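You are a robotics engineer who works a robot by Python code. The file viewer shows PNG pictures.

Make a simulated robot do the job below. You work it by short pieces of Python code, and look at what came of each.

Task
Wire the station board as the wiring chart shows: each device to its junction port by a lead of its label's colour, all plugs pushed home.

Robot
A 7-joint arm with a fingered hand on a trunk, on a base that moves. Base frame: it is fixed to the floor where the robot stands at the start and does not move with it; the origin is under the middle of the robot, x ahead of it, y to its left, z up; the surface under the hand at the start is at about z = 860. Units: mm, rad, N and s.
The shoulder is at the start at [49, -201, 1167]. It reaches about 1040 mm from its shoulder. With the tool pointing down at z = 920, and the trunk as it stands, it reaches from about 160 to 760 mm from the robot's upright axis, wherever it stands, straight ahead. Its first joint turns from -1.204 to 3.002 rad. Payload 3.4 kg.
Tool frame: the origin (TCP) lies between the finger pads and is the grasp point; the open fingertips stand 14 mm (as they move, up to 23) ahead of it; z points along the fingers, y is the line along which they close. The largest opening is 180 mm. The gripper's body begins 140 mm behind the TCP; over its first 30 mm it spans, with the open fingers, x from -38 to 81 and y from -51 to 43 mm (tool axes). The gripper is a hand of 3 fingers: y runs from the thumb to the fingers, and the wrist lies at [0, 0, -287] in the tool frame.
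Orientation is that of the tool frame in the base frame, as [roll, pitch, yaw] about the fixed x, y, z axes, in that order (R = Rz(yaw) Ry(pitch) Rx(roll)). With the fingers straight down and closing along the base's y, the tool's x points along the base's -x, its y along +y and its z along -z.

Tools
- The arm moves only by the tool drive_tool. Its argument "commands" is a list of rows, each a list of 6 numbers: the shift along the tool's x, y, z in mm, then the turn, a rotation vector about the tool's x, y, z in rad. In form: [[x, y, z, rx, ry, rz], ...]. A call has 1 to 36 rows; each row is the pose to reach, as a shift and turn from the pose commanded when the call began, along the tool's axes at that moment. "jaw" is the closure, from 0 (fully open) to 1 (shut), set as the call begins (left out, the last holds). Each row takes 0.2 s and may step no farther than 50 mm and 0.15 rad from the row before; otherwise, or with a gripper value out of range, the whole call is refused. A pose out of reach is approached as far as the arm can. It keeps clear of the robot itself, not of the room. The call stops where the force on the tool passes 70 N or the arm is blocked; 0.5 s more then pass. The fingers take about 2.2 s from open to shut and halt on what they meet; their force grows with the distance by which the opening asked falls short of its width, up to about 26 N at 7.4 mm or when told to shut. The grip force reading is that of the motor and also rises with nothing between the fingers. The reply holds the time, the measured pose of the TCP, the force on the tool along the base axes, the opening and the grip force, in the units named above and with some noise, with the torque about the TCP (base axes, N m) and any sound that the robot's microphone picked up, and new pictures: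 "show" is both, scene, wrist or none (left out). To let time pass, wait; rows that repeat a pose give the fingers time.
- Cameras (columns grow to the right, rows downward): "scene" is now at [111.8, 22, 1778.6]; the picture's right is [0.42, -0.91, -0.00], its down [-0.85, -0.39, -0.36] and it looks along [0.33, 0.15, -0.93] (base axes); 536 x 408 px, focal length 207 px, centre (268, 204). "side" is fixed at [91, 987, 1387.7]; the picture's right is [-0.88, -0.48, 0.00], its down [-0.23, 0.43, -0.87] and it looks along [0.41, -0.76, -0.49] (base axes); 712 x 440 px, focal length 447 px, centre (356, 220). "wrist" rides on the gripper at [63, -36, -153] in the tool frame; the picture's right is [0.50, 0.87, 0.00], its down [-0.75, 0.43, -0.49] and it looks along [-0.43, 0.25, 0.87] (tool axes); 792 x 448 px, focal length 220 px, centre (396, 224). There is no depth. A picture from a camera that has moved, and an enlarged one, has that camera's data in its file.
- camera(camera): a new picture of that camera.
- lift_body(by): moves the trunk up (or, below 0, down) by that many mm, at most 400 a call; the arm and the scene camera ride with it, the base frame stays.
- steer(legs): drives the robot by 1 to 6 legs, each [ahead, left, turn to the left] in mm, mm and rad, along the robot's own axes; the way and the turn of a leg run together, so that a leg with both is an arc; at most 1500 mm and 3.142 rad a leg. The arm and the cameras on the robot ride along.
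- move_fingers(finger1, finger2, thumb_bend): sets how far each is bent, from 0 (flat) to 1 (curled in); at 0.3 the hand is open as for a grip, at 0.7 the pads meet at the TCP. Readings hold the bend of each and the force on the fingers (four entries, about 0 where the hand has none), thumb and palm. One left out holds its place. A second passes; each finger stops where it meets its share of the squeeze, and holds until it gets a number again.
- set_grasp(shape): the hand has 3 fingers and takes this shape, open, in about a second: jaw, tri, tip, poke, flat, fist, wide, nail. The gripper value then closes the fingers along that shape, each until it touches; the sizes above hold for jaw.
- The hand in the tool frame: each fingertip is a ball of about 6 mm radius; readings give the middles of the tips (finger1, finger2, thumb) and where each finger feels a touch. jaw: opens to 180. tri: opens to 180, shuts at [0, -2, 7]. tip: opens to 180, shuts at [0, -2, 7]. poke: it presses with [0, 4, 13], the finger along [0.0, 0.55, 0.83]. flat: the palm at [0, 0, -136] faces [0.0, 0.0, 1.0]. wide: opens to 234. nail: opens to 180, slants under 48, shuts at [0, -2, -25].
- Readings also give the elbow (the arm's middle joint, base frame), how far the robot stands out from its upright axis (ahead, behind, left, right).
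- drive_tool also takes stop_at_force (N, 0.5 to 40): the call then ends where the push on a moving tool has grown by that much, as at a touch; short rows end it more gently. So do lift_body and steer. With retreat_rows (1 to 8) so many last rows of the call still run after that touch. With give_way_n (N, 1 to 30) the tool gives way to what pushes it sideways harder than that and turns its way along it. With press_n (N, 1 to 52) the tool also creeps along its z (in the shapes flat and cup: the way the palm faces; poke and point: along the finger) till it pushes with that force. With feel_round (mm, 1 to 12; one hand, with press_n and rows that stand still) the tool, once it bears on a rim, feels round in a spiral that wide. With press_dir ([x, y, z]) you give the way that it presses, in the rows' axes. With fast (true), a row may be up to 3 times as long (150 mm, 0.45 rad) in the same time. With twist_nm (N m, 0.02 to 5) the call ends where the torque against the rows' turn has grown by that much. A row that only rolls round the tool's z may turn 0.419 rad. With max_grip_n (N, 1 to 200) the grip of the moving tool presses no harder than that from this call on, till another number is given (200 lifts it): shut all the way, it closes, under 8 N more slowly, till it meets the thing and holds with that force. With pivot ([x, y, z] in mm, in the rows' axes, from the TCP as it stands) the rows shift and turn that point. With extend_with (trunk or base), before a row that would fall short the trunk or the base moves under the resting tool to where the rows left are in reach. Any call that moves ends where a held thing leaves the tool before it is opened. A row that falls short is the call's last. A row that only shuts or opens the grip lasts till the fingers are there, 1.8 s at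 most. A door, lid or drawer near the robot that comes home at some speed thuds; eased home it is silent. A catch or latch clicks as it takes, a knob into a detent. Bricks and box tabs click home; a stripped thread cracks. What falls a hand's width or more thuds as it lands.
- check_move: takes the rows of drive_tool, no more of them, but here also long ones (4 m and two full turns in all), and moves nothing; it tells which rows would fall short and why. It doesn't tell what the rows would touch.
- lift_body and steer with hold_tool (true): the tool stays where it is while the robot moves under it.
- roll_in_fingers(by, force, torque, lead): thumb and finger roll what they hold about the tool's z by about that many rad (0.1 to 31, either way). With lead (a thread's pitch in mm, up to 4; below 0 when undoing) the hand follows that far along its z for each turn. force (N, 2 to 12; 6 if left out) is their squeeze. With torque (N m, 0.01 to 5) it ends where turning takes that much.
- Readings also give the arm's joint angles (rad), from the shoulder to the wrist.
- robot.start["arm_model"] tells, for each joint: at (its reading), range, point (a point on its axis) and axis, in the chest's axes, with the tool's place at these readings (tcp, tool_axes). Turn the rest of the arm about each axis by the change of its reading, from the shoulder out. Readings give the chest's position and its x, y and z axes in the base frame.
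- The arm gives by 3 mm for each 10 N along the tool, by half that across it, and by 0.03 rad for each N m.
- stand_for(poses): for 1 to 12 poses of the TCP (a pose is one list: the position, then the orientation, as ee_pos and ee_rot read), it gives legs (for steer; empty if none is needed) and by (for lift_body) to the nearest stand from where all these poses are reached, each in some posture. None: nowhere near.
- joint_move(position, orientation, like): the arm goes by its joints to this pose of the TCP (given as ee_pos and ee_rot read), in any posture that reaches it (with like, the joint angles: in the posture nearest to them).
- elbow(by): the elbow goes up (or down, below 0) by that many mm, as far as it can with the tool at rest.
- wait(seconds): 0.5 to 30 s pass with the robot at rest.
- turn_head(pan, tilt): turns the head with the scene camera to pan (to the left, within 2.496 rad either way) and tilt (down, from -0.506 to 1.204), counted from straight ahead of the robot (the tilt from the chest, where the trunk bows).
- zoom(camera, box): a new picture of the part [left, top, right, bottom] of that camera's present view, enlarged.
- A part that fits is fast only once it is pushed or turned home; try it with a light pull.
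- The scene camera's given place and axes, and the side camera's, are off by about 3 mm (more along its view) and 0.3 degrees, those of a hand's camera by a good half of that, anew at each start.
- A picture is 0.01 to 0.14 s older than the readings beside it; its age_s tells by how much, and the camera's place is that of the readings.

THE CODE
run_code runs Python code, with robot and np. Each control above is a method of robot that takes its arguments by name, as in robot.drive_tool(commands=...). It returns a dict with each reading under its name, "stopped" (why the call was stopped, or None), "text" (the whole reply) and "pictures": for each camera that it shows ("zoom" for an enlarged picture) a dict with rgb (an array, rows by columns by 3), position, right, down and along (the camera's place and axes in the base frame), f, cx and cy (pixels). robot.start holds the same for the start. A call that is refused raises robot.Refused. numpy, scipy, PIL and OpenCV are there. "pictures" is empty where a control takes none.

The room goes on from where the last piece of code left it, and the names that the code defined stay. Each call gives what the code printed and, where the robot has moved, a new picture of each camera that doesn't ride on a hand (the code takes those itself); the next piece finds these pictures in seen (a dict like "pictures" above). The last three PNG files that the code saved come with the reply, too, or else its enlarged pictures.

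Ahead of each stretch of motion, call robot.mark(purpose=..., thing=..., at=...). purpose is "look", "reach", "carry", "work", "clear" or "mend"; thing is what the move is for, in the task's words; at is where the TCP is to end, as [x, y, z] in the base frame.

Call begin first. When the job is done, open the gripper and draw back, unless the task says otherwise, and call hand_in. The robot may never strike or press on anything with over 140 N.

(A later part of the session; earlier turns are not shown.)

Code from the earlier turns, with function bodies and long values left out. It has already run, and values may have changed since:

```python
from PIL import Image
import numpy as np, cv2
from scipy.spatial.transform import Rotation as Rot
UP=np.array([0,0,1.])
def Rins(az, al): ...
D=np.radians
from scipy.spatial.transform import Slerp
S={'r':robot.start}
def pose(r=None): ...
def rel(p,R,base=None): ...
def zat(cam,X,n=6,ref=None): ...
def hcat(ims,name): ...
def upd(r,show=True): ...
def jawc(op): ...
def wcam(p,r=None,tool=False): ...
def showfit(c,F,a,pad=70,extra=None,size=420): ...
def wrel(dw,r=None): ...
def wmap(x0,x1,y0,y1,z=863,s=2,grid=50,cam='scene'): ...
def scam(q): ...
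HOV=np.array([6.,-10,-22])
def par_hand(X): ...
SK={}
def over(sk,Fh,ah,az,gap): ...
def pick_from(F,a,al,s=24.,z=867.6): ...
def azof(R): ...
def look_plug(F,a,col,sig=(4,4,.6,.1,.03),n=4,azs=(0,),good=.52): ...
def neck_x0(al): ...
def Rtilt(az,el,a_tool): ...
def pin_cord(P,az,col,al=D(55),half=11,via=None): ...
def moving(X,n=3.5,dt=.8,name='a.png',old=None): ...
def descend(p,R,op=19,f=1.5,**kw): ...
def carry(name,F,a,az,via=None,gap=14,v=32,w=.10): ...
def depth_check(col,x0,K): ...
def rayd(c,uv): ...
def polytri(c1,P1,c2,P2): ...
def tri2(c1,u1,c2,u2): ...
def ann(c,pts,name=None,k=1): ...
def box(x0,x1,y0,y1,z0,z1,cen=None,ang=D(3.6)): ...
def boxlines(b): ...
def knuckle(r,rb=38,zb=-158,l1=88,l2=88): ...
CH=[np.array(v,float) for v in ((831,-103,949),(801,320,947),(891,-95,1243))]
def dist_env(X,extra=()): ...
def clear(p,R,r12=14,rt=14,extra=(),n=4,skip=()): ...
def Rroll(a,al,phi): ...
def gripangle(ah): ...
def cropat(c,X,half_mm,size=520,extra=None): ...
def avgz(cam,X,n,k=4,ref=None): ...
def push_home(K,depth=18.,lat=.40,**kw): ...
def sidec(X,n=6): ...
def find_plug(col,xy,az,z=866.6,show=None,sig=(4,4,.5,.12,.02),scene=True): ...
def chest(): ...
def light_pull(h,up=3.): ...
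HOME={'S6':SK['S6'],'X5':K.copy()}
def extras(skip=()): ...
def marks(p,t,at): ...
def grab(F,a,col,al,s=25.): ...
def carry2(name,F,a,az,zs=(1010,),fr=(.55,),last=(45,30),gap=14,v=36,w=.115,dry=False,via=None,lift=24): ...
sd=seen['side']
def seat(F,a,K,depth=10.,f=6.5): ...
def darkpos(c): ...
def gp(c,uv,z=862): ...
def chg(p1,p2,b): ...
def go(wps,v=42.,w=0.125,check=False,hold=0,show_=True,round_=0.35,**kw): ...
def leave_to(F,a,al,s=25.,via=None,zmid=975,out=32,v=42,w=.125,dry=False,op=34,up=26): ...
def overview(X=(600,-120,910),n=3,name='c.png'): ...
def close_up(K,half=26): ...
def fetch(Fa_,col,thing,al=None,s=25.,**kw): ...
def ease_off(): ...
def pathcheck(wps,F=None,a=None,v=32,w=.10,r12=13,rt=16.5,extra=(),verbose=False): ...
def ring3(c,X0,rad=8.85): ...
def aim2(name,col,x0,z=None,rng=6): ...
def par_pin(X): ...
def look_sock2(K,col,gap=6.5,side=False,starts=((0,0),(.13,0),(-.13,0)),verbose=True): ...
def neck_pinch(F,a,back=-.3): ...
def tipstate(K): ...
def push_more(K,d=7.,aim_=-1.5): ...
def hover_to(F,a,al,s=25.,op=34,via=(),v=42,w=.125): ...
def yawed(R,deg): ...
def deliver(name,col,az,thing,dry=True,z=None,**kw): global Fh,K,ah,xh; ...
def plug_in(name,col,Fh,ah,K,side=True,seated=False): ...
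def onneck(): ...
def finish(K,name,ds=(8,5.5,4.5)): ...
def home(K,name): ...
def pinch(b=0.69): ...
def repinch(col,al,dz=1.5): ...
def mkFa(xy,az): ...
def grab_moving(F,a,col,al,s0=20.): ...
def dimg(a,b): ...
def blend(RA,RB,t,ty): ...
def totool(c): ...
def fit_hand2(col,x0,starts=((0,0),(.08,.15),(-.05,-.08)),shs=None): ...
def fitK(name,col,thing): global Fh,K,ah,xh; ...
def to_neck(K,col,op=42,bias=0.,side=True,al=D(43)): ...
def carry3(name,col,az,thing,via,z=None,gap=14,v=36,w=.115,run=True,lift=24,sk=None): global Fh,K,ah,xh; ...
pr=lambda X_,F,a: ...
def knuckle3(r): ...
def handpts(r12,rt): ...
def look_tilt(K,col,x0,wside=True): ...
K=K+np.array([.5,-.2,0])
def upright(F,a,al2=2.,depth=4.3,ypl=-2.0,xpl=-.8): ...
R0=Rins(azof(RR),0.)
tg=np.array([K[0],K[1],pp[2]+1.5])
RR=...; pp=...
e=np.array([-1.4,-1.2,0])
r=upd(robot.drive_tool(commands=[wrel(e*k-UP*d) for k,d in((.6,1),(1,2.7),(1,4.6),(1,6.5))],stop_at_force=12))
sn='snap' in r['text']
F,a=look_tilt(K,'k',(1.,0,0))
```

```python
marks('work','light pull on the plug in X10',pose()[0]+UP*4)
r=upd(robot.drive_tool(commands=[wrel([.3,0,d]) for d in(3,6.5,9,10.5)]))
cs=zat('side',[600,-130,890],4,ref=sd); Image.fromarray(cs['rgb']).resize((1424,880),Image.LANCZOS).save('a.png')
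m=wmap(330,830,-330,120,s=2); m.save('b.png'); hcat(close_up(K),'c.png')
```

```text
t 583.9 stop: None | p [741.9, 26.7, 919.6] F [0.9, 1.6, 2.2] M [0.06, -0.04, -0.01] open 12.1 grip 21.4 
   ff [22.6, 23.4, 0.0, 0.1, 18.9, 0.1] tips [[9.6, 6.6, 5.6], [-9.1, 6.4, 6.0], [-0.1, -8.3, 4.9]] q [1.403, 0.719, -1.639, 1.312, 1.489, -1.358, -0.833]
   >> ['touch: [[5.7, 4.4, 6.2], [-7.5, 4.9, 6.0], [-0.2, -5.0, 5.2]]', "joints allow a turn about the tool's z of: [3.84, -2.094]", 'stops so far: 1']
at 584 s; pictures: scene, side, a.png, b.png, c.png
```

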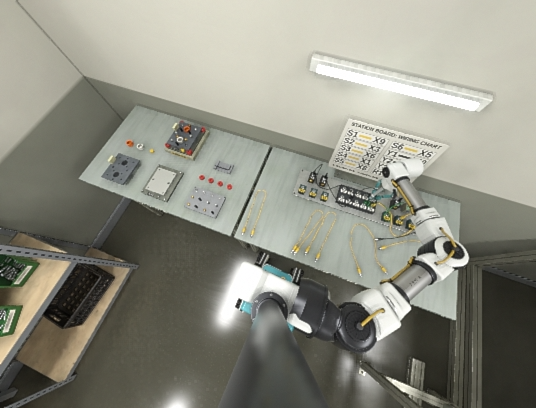

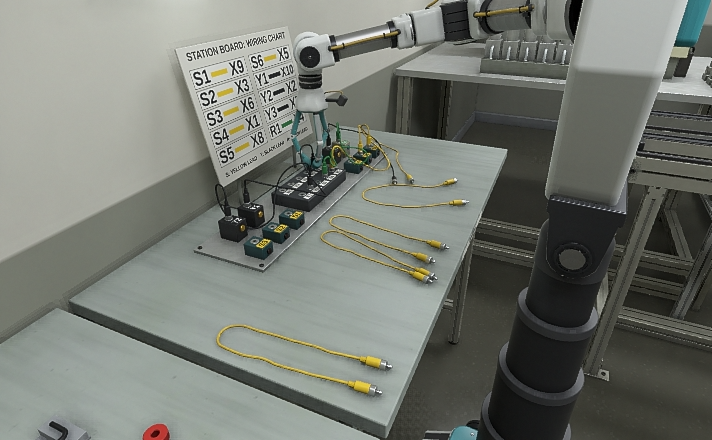

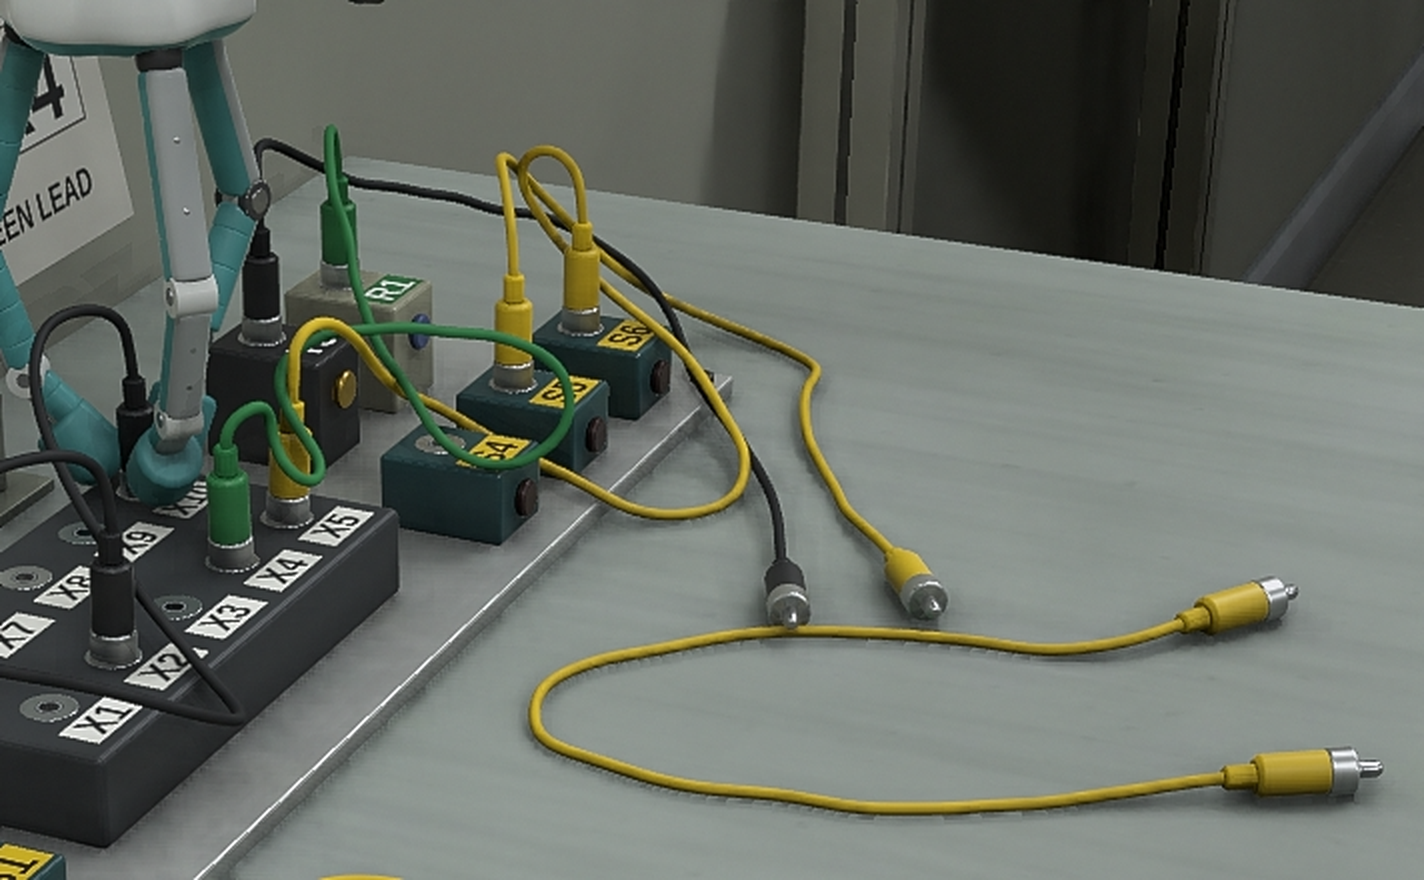

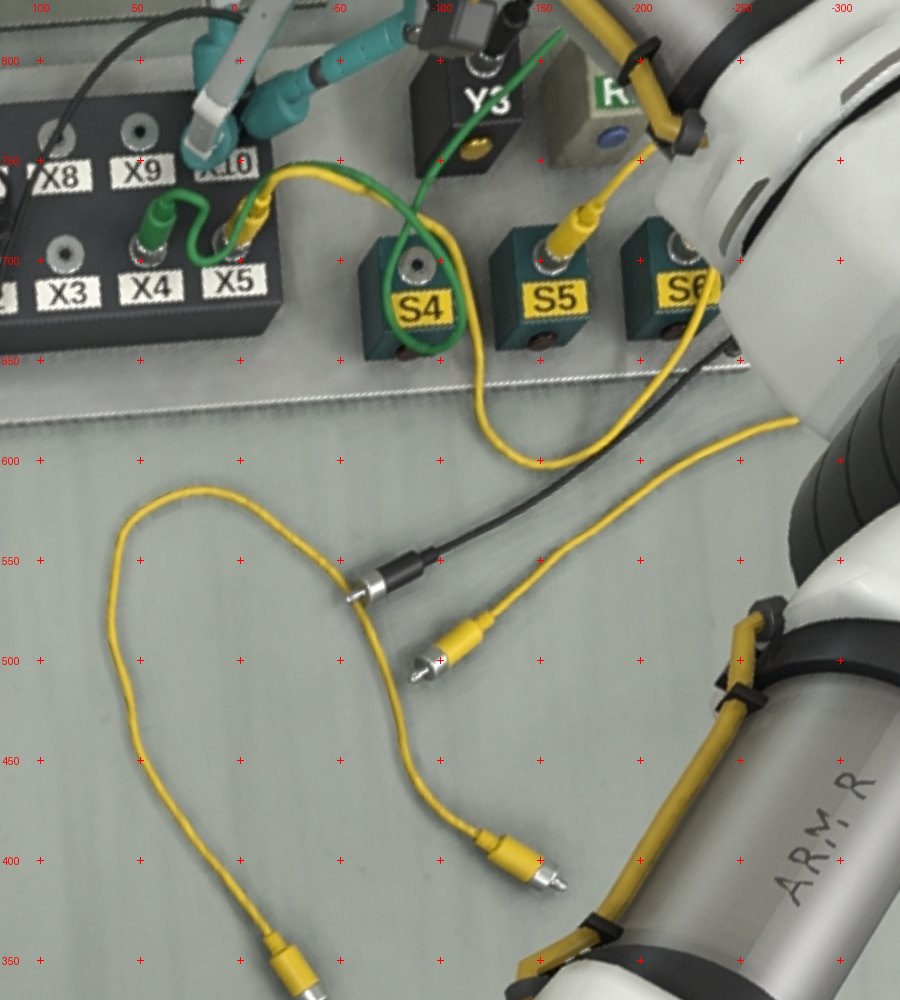

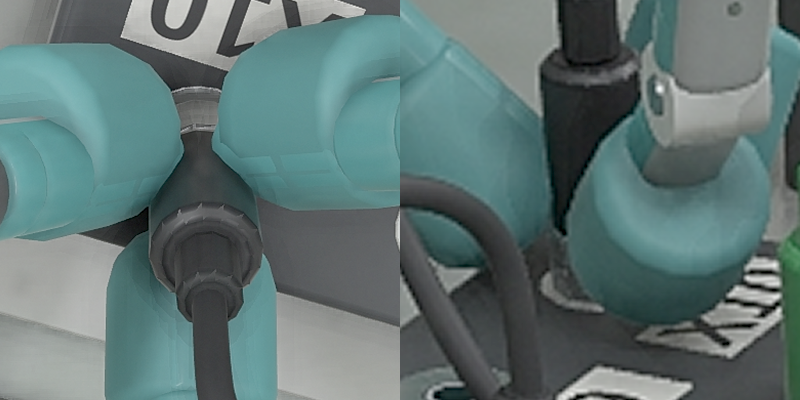

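```python
sh=[]; FA=find_plug('k',(540,-76),115,show=sh); FB=find_plug('y',(506,-107),128,show=sh); hcat(sh,'a.png'); print(CH)
def leave_up(F,a,al,via,s=24.5,dry=False,v=42,w=.125,op=34,up=(35,95),dxy=(3,-6)):
    pp,RR=pose(); p,R=pick_from(F,a,al,s=s,z=867.3); hv=p+R@HOV; d=-R[:,2]
    wps=[(pp+UP*6,RR),(pp+[dxy[0],dxy[1],up[0]],RR),(pp+[dxy[0]*1.5,dxy[1]*1.5,up[1]],blend(RR,R,.03,.03))]+[(np.array(x[:3],float),blend(RR,R,*x[3:])) for x in via]+[(hv+d*30+UP*8,blend(RR,R,.97,.97)),(hv,R)]
    if dry: return pathcheck(wps+[(p,R)],v=v,w=w,r12=23,rt=23,extra=extras())
    return go(wps,v=v,w=w,jaw=jawc(op),max_grip_n=10,round_=.25)
pl=leave_up(*FA,D(42),[(640,-30,1040,.3,.5),(560,-85,975,.8,.9)],dry=True)
```

```text
k mid [540.  -65.6 865.3] az 117.7 el -1.7 sc 1.27 [7.9 2.5]
y mid [504.3 -95.7 865.3] az 128.3 el -1.8 sc 1.13 [7.8 2.9]
[array([ 831., -103.,  949.]), array([801., 320., 947.]), array([ 891.,  -95., 1243.])]
25 rows; [(7.3, 'plugX10', 'f1tip', 0), (7.5, 'S5', 'f1', 24), (16.1, 'chart', 'f2', 0), (17.5, 'S4', 'f1', 24)] every row is in reach
at 584 s; pictures: scene, side, a.png
```

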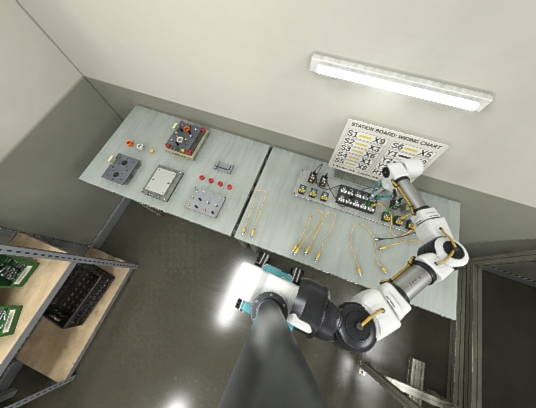

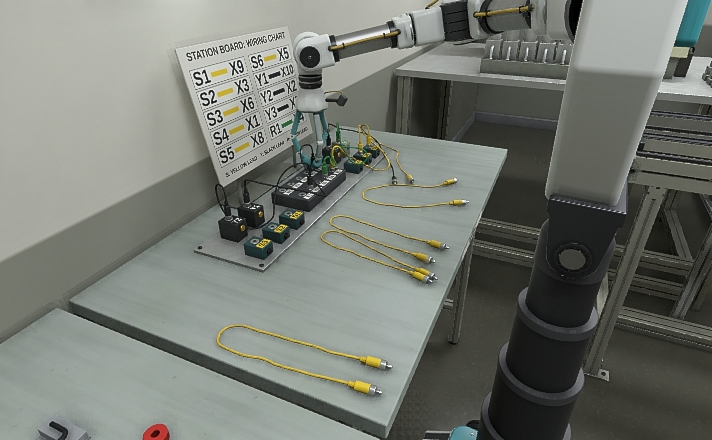

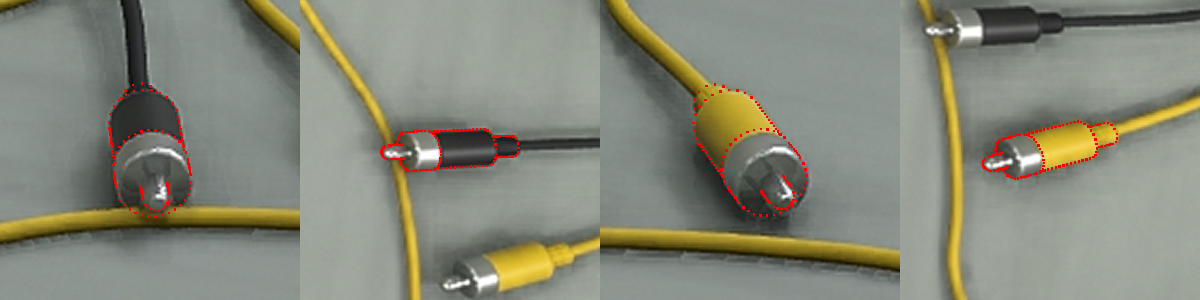

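```python
SK['X7']=np.array([735.5,147.5,899.5]); SK['X8']=np.array([738.,107.8,899.5]); SK['X9']=np.array([740.5,68.,899.5]); SK['X6']=np.array([733,187.3,899.5])
pp,RR=pose(); pk_,Rk=pick_from(*FA,D(42),s=24.5,z=867.3); F0,a0=[v[0] for v in par_hand(np.array([[0,6,9.5,0,D(42)]]))]
viaA=[(545,-150,935,.2,0),(590,-275,1030,.55,.1),(690,-280,1200,.9,.3),(770,-150,1315,1,.6),(785,0,1310,1,.9),(785,120,1190,1,1),(785,150,1020,1,1),('r',24,4,18,1,1)]
for az in(128,):
    p,R=over(SK['X7'],F0,a0,D(az),14)
    w_=[(pp+UP*95,RR),(np.array([640,-30,1040.]),blend(RR,Rk,.3,.5)),(pk_+UP*60,Rk),(pk_,Rk)]+[((p+np.array(q[1:4],float)) if q[0]=='r' else np.array(q[:3],float),blend(Rk,R,*q[-2:])) for q in viaA]+[(p,R),(p-UP*26,R)]
    print(robot.check_move(commands=[[float(x) for x in rel(*q)] for q in w_])['text'])
    for q,Q in w_[3:]: print(q.round(),round(np.linalg.norm(q+UP*25-[768,-93,957])),clear(q,Q,13,16,extra=extras(),n=2,skip=('table','plate')))
```

```text
every row is in reach
fingertips at the last pose, as now bent (base frame): [[741.0, 153.0, 923.0], [727.0, 142.0, 923.0], [727.0, 156.0, 914.0]]
[544. -74. 878.] 231 [(17.3, 'S5', 'f1'), (24.9, 'S4', 'f1')]
[ 545. -150.  935.] 230 [(69.9, 'plugS6', 'f1'), (78.1, 'S5', 'f1')]
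[ 590. -275. 1030.] 273 [(131.4, 'plugS6', 'f1'), (143.3, 'S6', 'f1tip')]
[ 690. -280. 1200.] 336 [(169.0, 'wall', 'f1'), (201.1, 'chart', 'cam')]
[ 770. -150. 1315.] 387 [(97.7, 'wall', 'f1'), (130.2, 'chart', 'f1')]
[ 785.    0. 1310.] 390 [(85.5, 'wall', 'f1'), (100.9, 'chart', 'f1')]
[ 785.  120. 1190.] 335 [(52.8, 'chart', 'f1'), (86.4, 'wall', 'f1')]
[ 785.  150. 1020.] 259 [(16.5, 'chart', 'f1'), (86.4, 'wall', 'f1')]
[753. 160. 968.] 256 [(36.8, 'chart', 'f1'), (45.8, 'J', 'th')]
[729. 156. 950.] 253 [(27.8, 'J', 'th'), (28.7, 'plugX2', 'th')]
[729. 156. 924.] 252 [(1.8, 'J', 'th'), (16.1, 'plugX2', 'f2')]
at 584 s; pictures: scene, side
```

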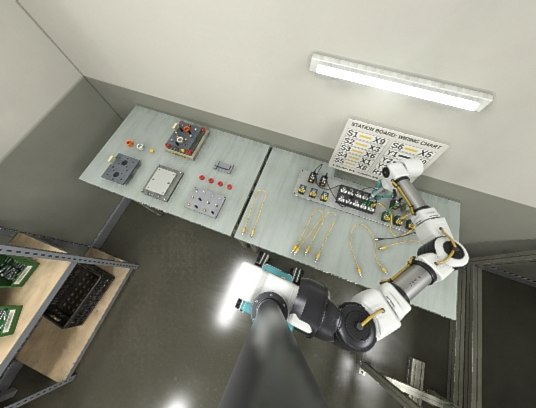

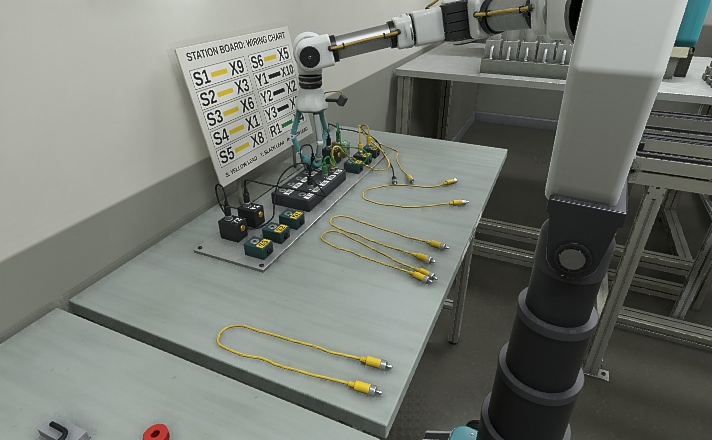

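```python
Fa=mkFa((541,-68.5),117)
marks('reach',"free plug of Y3's black lead",pick_from(*Fa,D(42))[0])
r=leave_up(*Fa,D(42),[(640,-30,1040,.3,.5),(560,-85,975,.8,.9)])
F,a,sc,c=look_plug(*Fa,'k'); showfit(c,F,a,size=400,pad=300).save('b.png')
if sc>.47 and np.linalg.norm((F-Fa[0])[:2])<13: xh,Fh,ah,ga=grab(F,a,'k',D(42),s=24.5)
pc=overview((640,-40,900),3)
```

```text
t 590.2 stop: None | p [555.9, -84.8, 900.9] F [-0.2, 0.3, 0.7] M [-0.08, 0.02, -0.01] open 33.5 grip 0.0 
   ff [0.1, 0.1, 0.0, 0.0, 0.0, 0.0] tips [[19.8, 11.6, 8.2], [-20.2, 11.6, 6.6], [-0.1, -23.3, 6.5]] q [1.204, 0.894, -1.504, 0.763, 2.234, -1.758, 0.915]
   >> ["joints allow a turn about the tool's z of: [2.269, -4.014]", 'stops so far: 1']
plug mid [537.55 -65.08 866.07] az/el [118.17 359.14] sc 0.65 1
t 593.4 stop: stopped in row 13: the force on the tool changed by as much as was asked; the commanded pose now lies on the row's line, as far along as the tool got | p [539.6, -70.9, 876.5] F [-0.8, -0.2, 0.0] M [0.0, 0.05, -0.03] open 17.8 grip 0.1 
   ff [0.4, 0.2, 0.0, 0.0, 0.1, 0.0] tips [[13.3, 8.3, 6.6], [-13.5, 7.8, 7.7], [-0.2, -16.1, 7.4]] q [1.194, 0.915, -1.571, 0.836, 2.276, -1.696, 0.904]
   >> ['touch: [[11.6, 10.3, 15.8], -, -]', "joints allow a turn about the tool's z of: [2.269, -4.014]", 'stops so far: 1', "stopped in row 13: the force on the tool changed by as much as was asked; the commanded pose now lies on the row's line, as far along as the tool got"]
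tips [[551.6, -65.2, 865.9], [527.5, -76.9, 865.6]]
t 594.5 stop: None | p [539.5, -70.5, 876.4] F [0.0, 0.2, 0.7] M [-0.01, -0.02, 0.0] open 9.0 grip 6.1 
   ff [5.7, 6.1, 0.0, 0.0, 0.0, 0.0] tips [[8.9, 6.1, 8.6], [-10.9, 6.7, 9.4], [-0.2, -16.1, 7.4]] q [1.194, 0.916, -1.571, 0.843, 2.276, -1.693, 0.906]
   >> ['mean force: [0.08, 0.15, 0.35]', 'touch: [[5.8, 5.9, 9.1], [-5.8, 5.9, 10.0], -]', 'stops so far: 1']
[[546.2, -64.3, 866.1], [528.7, -73.5, 865.1]]
hand fit [-0.68  7.21  8.49] yaw/al [-1.58 39.66] s_pinch 23.1 high 0.3 sc 0.508 tip [ -1.6  -14.16  34.26] others [([-1.4, 39.9], 0.508)]
grip angle (-0.5, 19.8)
at 595 s; pictures: scene, side, b.png, a.png, c.png
```

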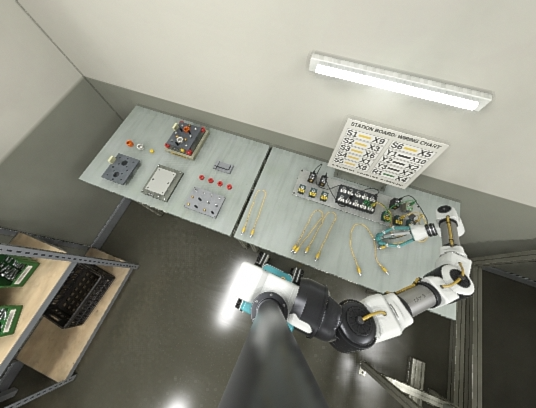

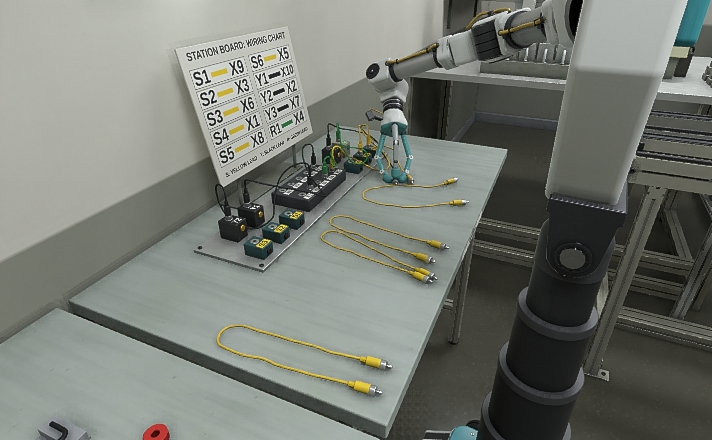

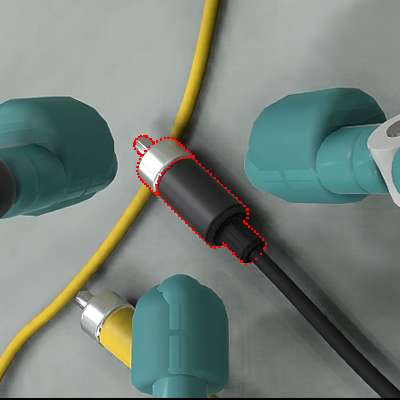

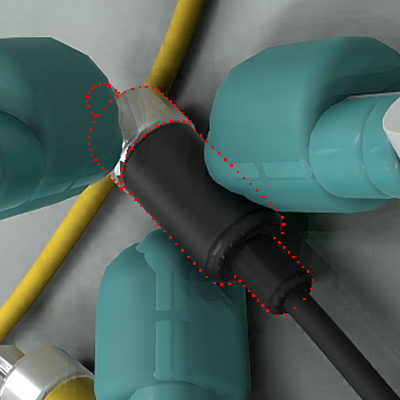

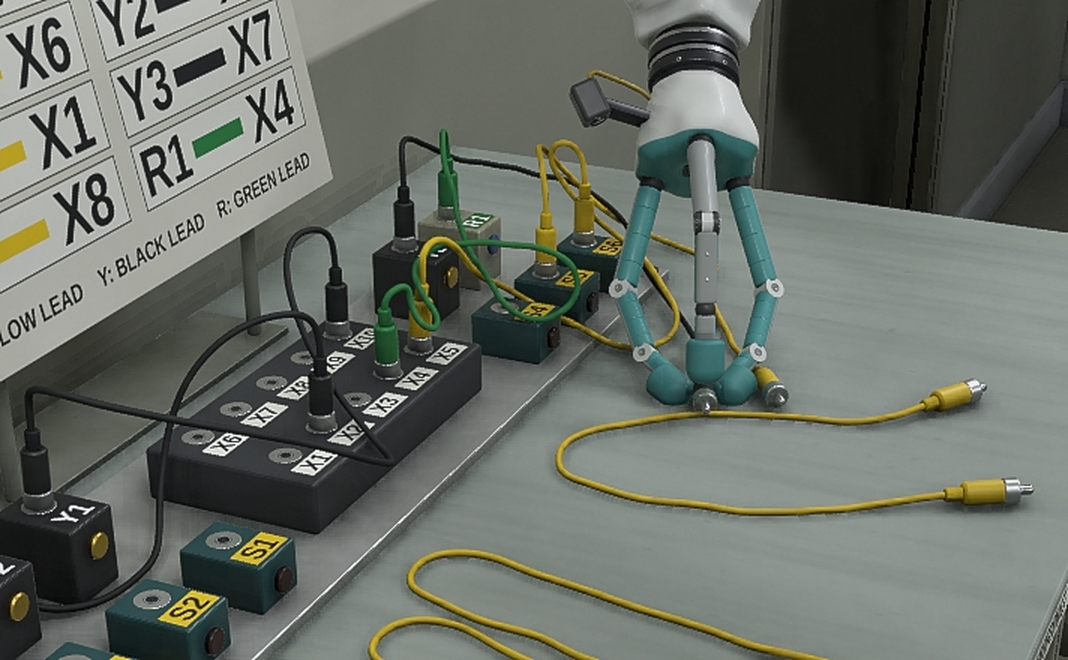

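```python
pp,RR=pose(); pX,RX=over(SK['X7'],Fh,ah,D(128),14); Rk=RR.copy()
wA=[(pp+[2,-4,24],blend(Rk,RX,.03,0))]+[(np.array(q[:3],float),blend(Rk,RX,*q[-2:])) for q in viaA[:4]]
pathcheck(wA,Fh,ah,v=38,w=.115,extra=extras())
marks('carry',"Y3's black lead plug to X7",pX-UP*14)
r=go(wA,v=38,w=.115); print(gripangle(ah))
pc=overview((720,-120,1080),2); cw=wcam(robot.camera(camera='wrist')['pictures']['wrist']); Image.fromarray(cw['rgb']).resize((1188,672),Image.LANCZOS).save('a.png')
```

```text
20 rows; [(30.2, 'S5', 'f1', 0), (35.6, 'S4', 'f1', 0), (42.7, 'plugS5', 'f1', 0), (67.3, 'plugS6', 'f1', 2)] every row is in reach
t 599.9 stop: None | p [770.1, -151.1, 1316.3] F [-0.1, 0.2, -0.3] M [-0.01, -0.01, 0.02] open 9.7 grip 5.7 
   ff [5.8, 5.8, 0.0, 0.0, 0.0, 0.0] tips [[8.9, 6.1, 8.6], [-11.8, 7.2, 8.4], [-0.2, -16.1, 7.4]] q [1.869, 0.901, -1.59, 1.555, 1.037, -1.765, 1.515]
   >> ['touch: [[6.4, 6.1, 8.3], [-7.0, 7.5, 9.1], -]', "joints allow a turn about the tool's z of: [1.571, -4.538]", 'stops so far: 1']
(3.8, 20.7)
at 600 s; pictures: scene, side, c.png, a.png
```

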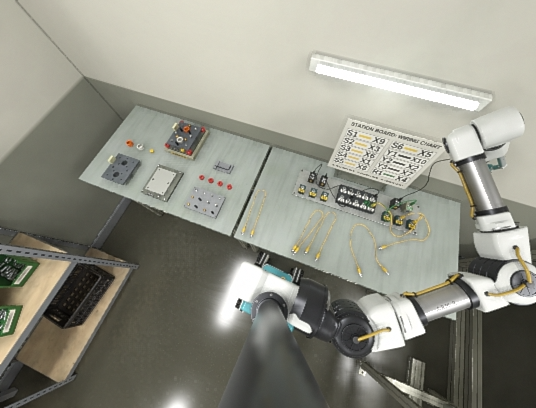

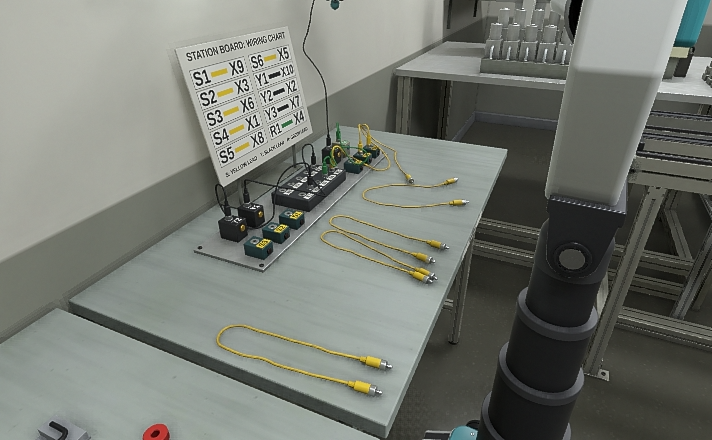

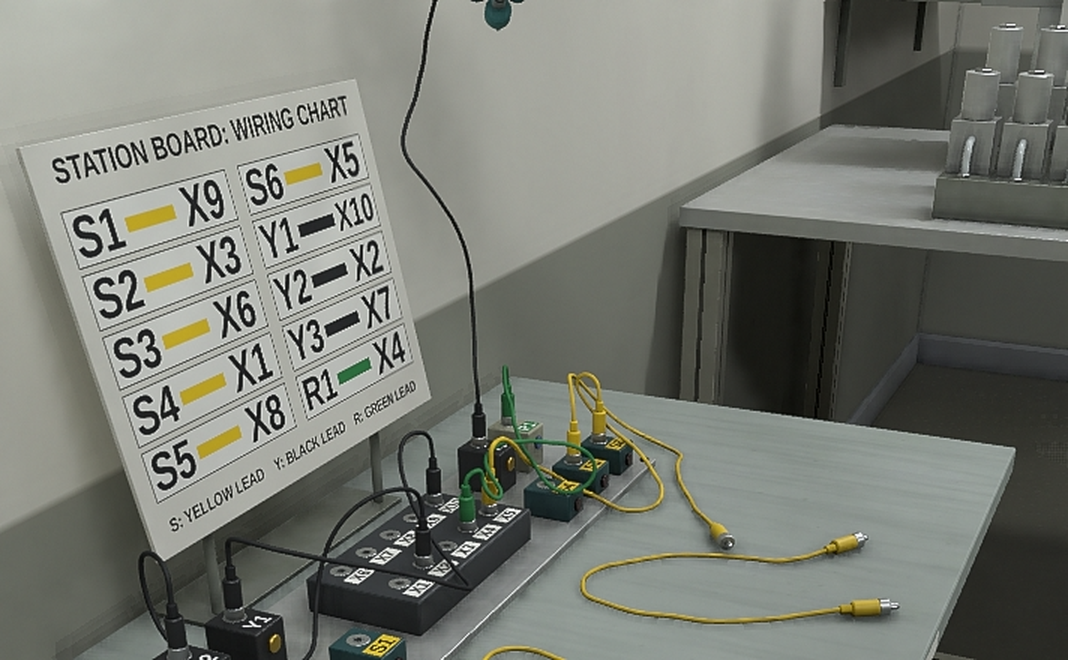

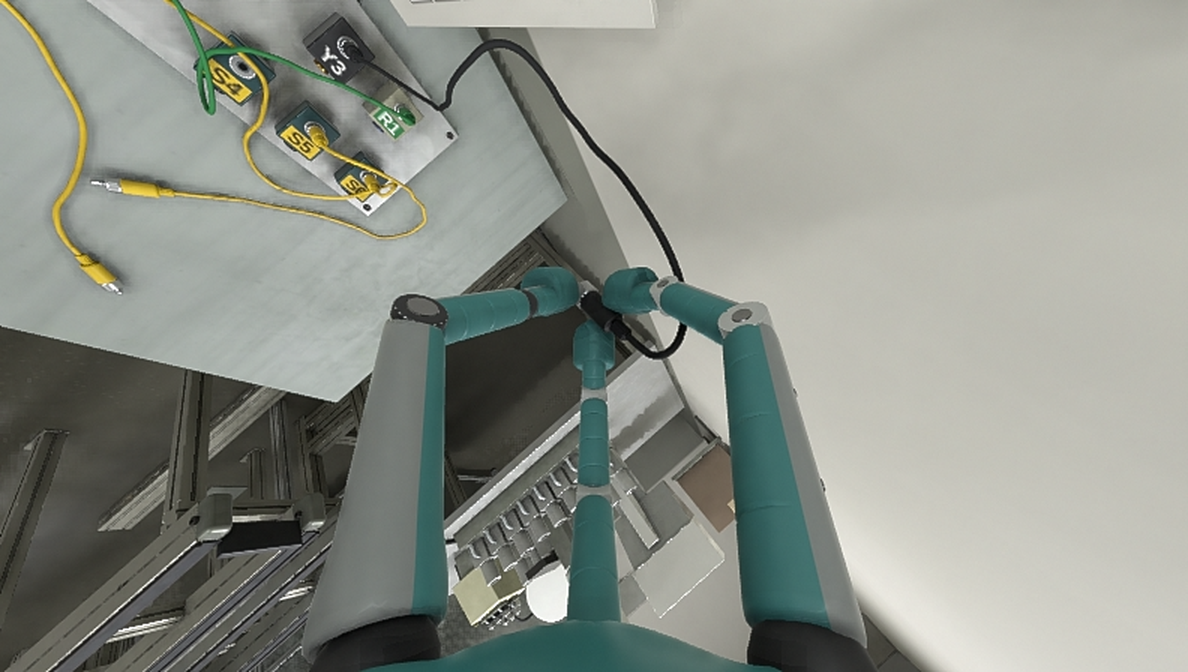

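```python
wA2=[(np.array(q[:3],float),blend(Rk,RX,*q[-2:])) for q in [(785,-15,1285,1,.9),(787,110,1180,1,1),(783,148,1030,1,1)]]+[(pX+[26,4,20],RX),(pX,RX)]
pathcheck(wA2,Fh,ah,v=36,w=.115,extra=extras())
r=go(wA2,v=36,w=.115); print(gripangle(ah))
xh,Fh,ah,K=aim2('X7','k',xh,z=899.5)
pc=overview((740,40,930),3); c2=scam(zat('scene',[740,30,930],4)); Image.fromarray(c2['rgb']).resize((1072,816),Image.LANCZOS).save('b.png')
```

```text
17 rows; [(12.5, 'J', 'plug', 16), (23.5, 'chart', 'f1', 12), (28.1, 'plugX2', 'f2', 16), (84.4, 'wall', 'f1', 7)] every row is in reach
t 603.9 stop: None | p [727.7, 155.7, 949.0] F [0.1, 0.3, 0.0] M [-0.01, 0.02, -0.02] open 9.8 grip 5.5 
   ff [5.6, 5.7, 0.1, 0.0, 0.0, 0.0] tips [[8.9, 6.1, 8.6], [-11.8, 7.2, 8.4], [-0.2, -16.1, 7.4]] q [1.36, 0.497, -1.829, 1.749, 0.75, -1.682, 2.292]
   >> ['touch: [[6.0, 5.2, 9.1], [-6.9, 6.5, 8.7], -]', "joints allow a turn about the tool's z of: [1.92, -5.585]", 'stops so far: 1']
(-5.3, 20.7)
hand fit [([-0.5, 7.7, 8.3], [-2.8, 39.8], [-2.1, -13.7, 34.0], 0.531), ([-0.5, 7.7, 8.5], [-3.0, 39.6], [-2.3, -13.6, 34.3], 0.526)]
ring [734.9 145.6 899.5] 0.64 refined [734.77 145.63 899.5 ] radius 8.98 n 55 -> dz 2.1
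tip-socket [-1.12  0.66 14.5 ] axis [0.02 0.01 1.  ]
at 604 s; pictures: scene, side, a.png, c.png, b.png
```

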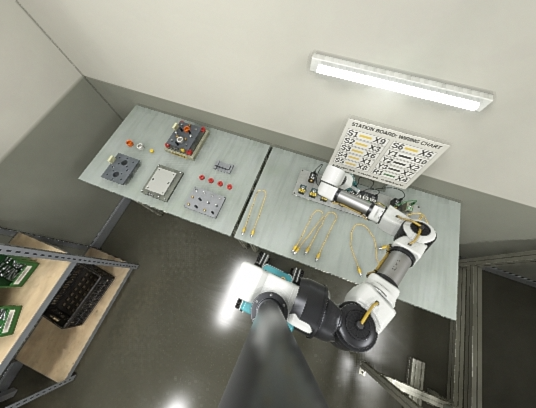

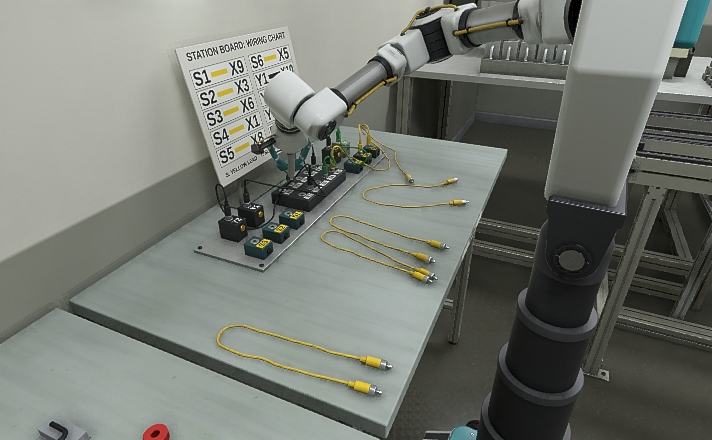

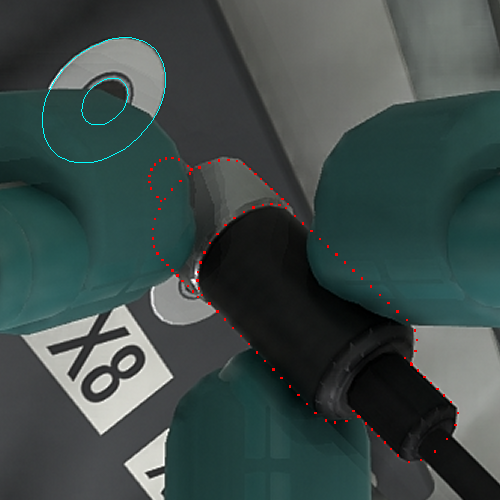

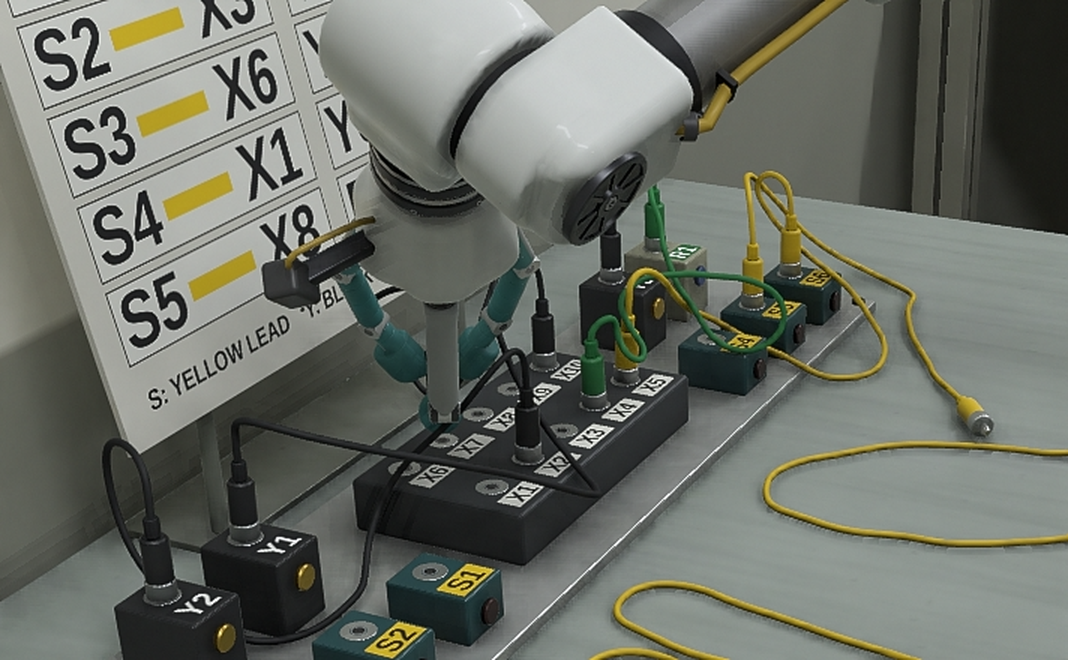

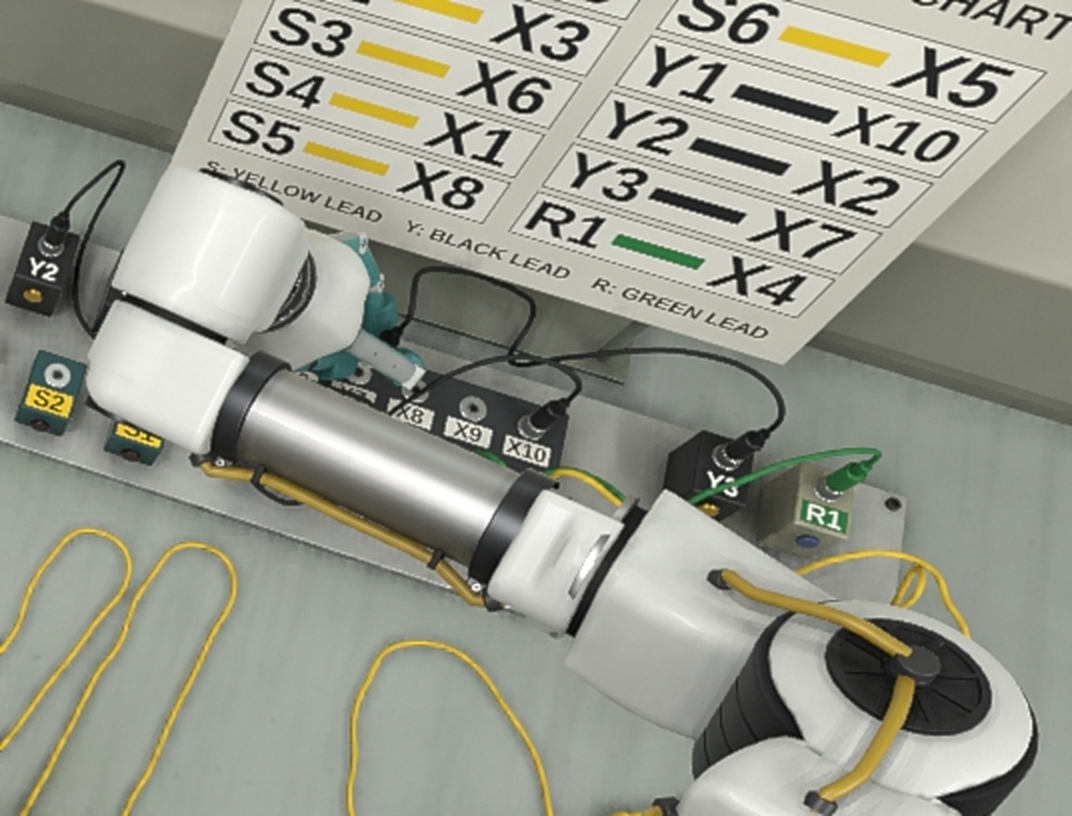

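```python
K=K+np.array([-.15,.7,.8])
sn=plug_in('X7','k',Fh,ah,K,side=False)
if sn: ease_off()
pc=overview((700,40,930),3)
```

```text
t 606.2 stop: None | p [726.1, 158.1, 928.9] F [-1.5, -0.8, 6.4] M [-0.01, -0.02, 0.03] open 11.4 grip 5.1 
   ff [5.4, 5.4, 0.0, 0.0, 0.0, 0.0] tips [[7.9, 10.2, 7.3], [-10.1, 7.3, 9.4], [-0.2, -16.1, 7.4]] q [1.325, 0.49, -1.84, 1.726, 0.712, -1.656, 2.309]
   >> ['touch: [[4.0, 9.3, 7.6], [-10.6, 8.4, 8.9], -]', "joints allow a turn about the tool's z of: [1.92, -5.585]", 'stops so far: 1']
tip-socket (rigid) [-2.12  2.68 -6.41]
  off [-1.  -0.1] gap 5.1 tilt [-3.3 -1.4] neck-K [-3.6 -1.1 43. ] sc 0.478
grip (0.3, 18.4)
t 608.3 stop: None | p [729.0, 151.7, 947.7] F [0.3, -0.6, 0.6] M [0.02, 0.01, 0.01] open 42.6 grip 0.1 
   ff [0.0, 0.1, 0.0, 0.0, 0.0, 0.1] tips [[24.3, 13.2, 7.2], [-24.5, 14.3, 6.4], [-0.6, -25.7, 7.1]] q [1.346, 0.51, -1.815, 1.745, 0.73, -1.676, 2.283]
   >> ["joints allow a turn about the tool's z of: [1.92, -5.585]", 'stops so far: 1']
  off [-1.5 -1. ] gap 4.8 tilt [-2.5 -1.4] neck-K [-3.4 -2.1 42.8] sc 0.471
  off [-1.3 -1.2] gap 4.4 tilt [-2.5 -2.4] neck-K [-3.2 -2.9 42.3] sc 0.465
  off [-1.4 -1.1] gap 4.5 tilt [-2.5 -2.2] neck-K [-3.2 -2.7 42.4] sc 0.464
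neck error (tool) [-2.98 -2.    0.86] world [-2.88 -1.01 -2.07]
t 609.0 stop: None | p [727.3, 150.2, 945.3] F [0.3, -0.4, 0.3] M [0.0, 0.02, -0.03] open 42.6 grip 0.0 
   ff [0.0, 0.0, 0.1, 0.0, 0.1, 0.0] tips [[24.3, 13.2, 7.2], [-24.5, 14.3, 6.4], [-0.6, -25.7, 7.1]] q [1.356, 0.513, -1.834, 1.758, 0.737, -1.669, 2.3]
   >> ["joints allow a turn about the tool's z of: [1.92, -5.585]", 'stops so far: 1']
t 610.5 stop: None | p [727.1, 150.5, 945.7] F [-0.2, -0.4, 1.1] M [-0.03, -0.01, -0.03] open 17.3 grip 3.3 
   ff [3.4, 3.7, 0.0, 0.0, 0.1, 0.0] tips [[9.5, 3.6, 6.9], [-5.8, 1.2, 5.6], [-0.6, -25.7, 7.1]] q [1.356, 0.513, -1.834, 1.758, 0.737, -1.669, 2.3]
   >> ['mean force: [0.11, 0.1, 0.34]', 'touch: [[5.6, 1.8, 5.9], [-2.4, 2.2, 6.5], -]', 'stops so far: 1']
mid-neck [ 0.88  2.96 -0.28] angle (-5.2, 15.5)
   neck toward thumb 2.2, along x 0.5, height 42.2, gap 15.3, Fz 1.1, Fh -0.2, angle (-5.2, 15.5)
t 611.3 stop: stopped in row 2: the held thing left the tool; the commanded pose is now the measured one | p [728.0, 151.9, 945.9] F [-0.6, 0.6, 1.2] M [-0.02, -0.01, 0.0] open 16.4 grip 0.1 
   ff [0.1, 0.0, 0.1, 0.1, 0.0, 0.0] tips [[6.1, 2.9, 6.7], [-4.1, 1.6, 5.8], [-0.6, -25.7, 7.1]] q [1.356, 0.511, -1.834, 1.754, 0.737, -1.667, 2.299]
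   >> ["joints allow a turn about the tool's z of: [1.92, -5.585]", 'stops so far: 1', 'stopped in row 2: the held thing left the tool; the commanded pose is now the measured one']
   neck toward thumb 2.8, along x 1.1, height 42.3, gap 10.2, Fz 1.2, Fh 0.8, angle None
X7 NO SNAP
at 611 s; pictures: scene, side, a.png, c.png
```

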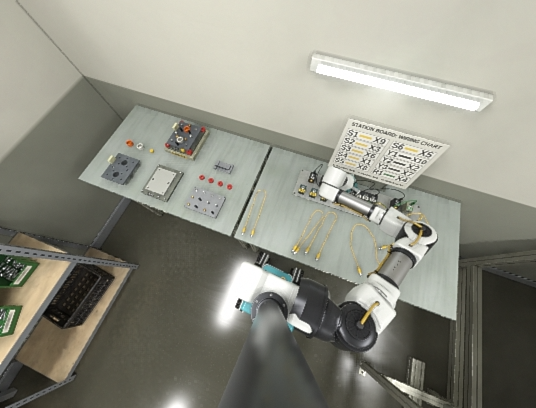

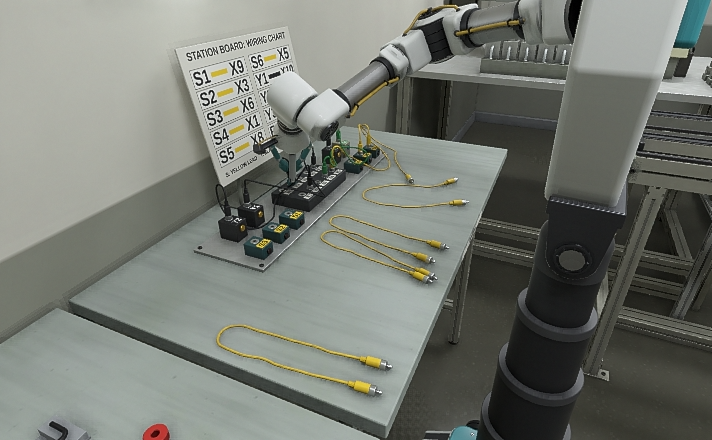

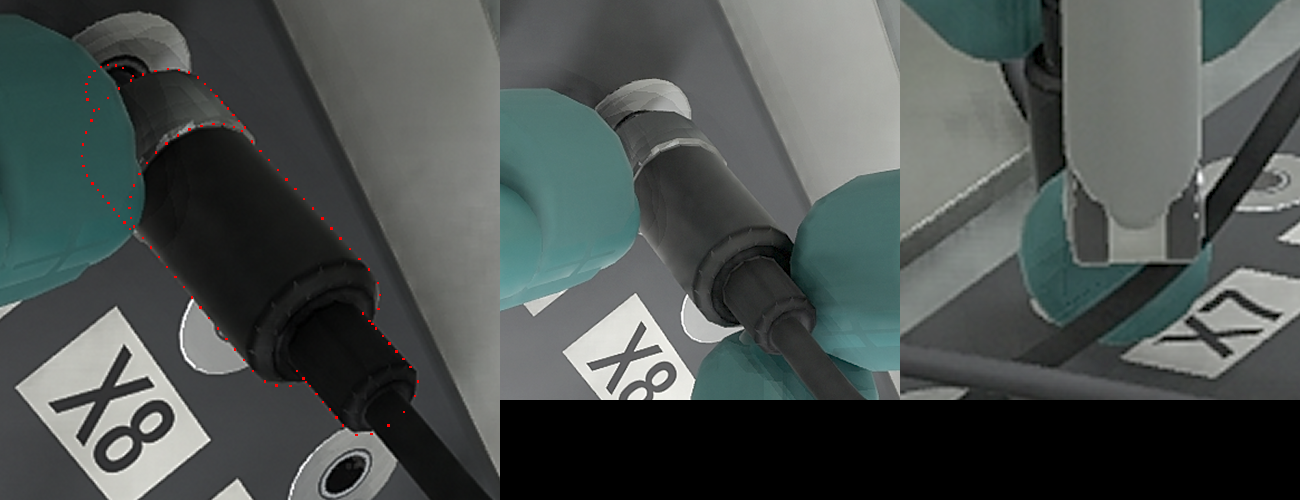

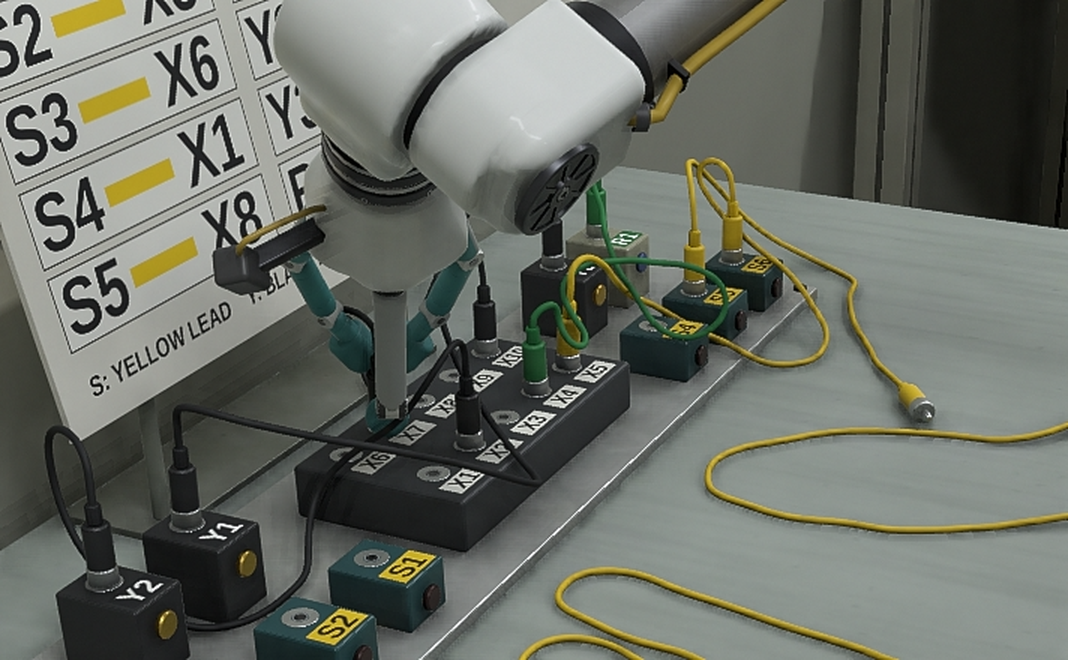

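```python
K=K+np.array([-1.2,-.8,0])
def to_upright(K,op=26,s=21.,gap=5.,az=None,n=8,run=True):
    pp,RR=pose(); az=azof(RR) if az is None else az; R=Rins(az,0.); u=.55*max(S['r']['force'][2],0.)
    Pv=K+UP*(gap+s); pv0=RR.T@(Pv-pp); pv1=np.array([0,0,7.]); sl=Slerp([0,1],Rot.from_matrix([RR,R]))
    ks=np.array([.0,.1,.26,.44,.62,.79,.92,1.]); pl=[]
    for k in ks:
        Q=sl([k]).as_matrix()[0]; pl.append((Pv-Q@(pv0+(pv1-pv0)*k)+UP*u*min(1,.6+4*k),Q))
    if not run: return pl
    return upd(robot.drive_tool(commands=[[float(x) for x in rel(*q)] for q in pl],jaw=jawc(op),max_grip_n=22))
def look_v(K,col,side=True,gap=5.5):
    pp,RR=pose(); S['K']=K
    F,a,ims=look_sock2(K,col,gap=gap,side=side,starts=((0,0),(.1,0)),verbose=True); e=RR.T@(F+21*a-pp); print('axis at tips (tool)',e.round(1))
    return F,a,ims,e
pl=to_upright(K,run=False); print(robot.check_move(commands=[[float(x) for x in rel(*q)] for q in pl])['text'][:40],[clear(*q,24,24,extra=extras(),n=2) for q in pl[::3]+pl[-1:]])
marks('mend','plug in X7: take it by the body',pl[-1][0])
r=to_upright(K,op=36)
F,a,ims,e=look_v(K,'k'); hcat(ims+close_up(K),'a.png'); pc=overview((700,100,930),4)
```

```text
every row is in reach
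fingertips at the  [[(19.7, 'J', 'th'), (26.0, 'plugX2', 'th')], [(21.7, 'J', 'thtip'), (25.9, 'plugX2', 'th')], [(14.9, 'chart', 'f1'), (21.0, 'J', 'thtip')], [(11.9, 'chart', 'f1'), (21.0, 'J', 'f1tip')]]
t 613.7 stop: None | p [732.7, 144.2, 935.3] F [-0.1, 0.5, -0.9] M [-0.01, -0.01, -0.01] open 36.2 grip 0.1 
   ff [0.0, 0.0, 0.0, 0.0, 0.0, 0.0] tips [[20.6, 12.5, 6.8], [-21.3, 12.4, 7.8], [0.1, -23.9, 7.0]] q [1.356, 0.595, -1.536, 1.424, 1.4, -1.454, 1.74]
   >> ["joints allow a turn about the tool's z of: [1.222, -4.712]", 'stops so far: 1']
  off [0.3 0.1] gap 4.3 tilt [-0.2  4.5] neck-K [ 0.1  3.4 42.2] sc 0.834
  off [-0.1 -0.4] gap 6.2 tilt [0.9 6.5] neck-K [ 0.6  4.6 44. ] sc 0.814
axis at tips (tool) [ 2.8 -2.   9.8]
at 614 s; pictures: scene, side, a.png, c.png
```

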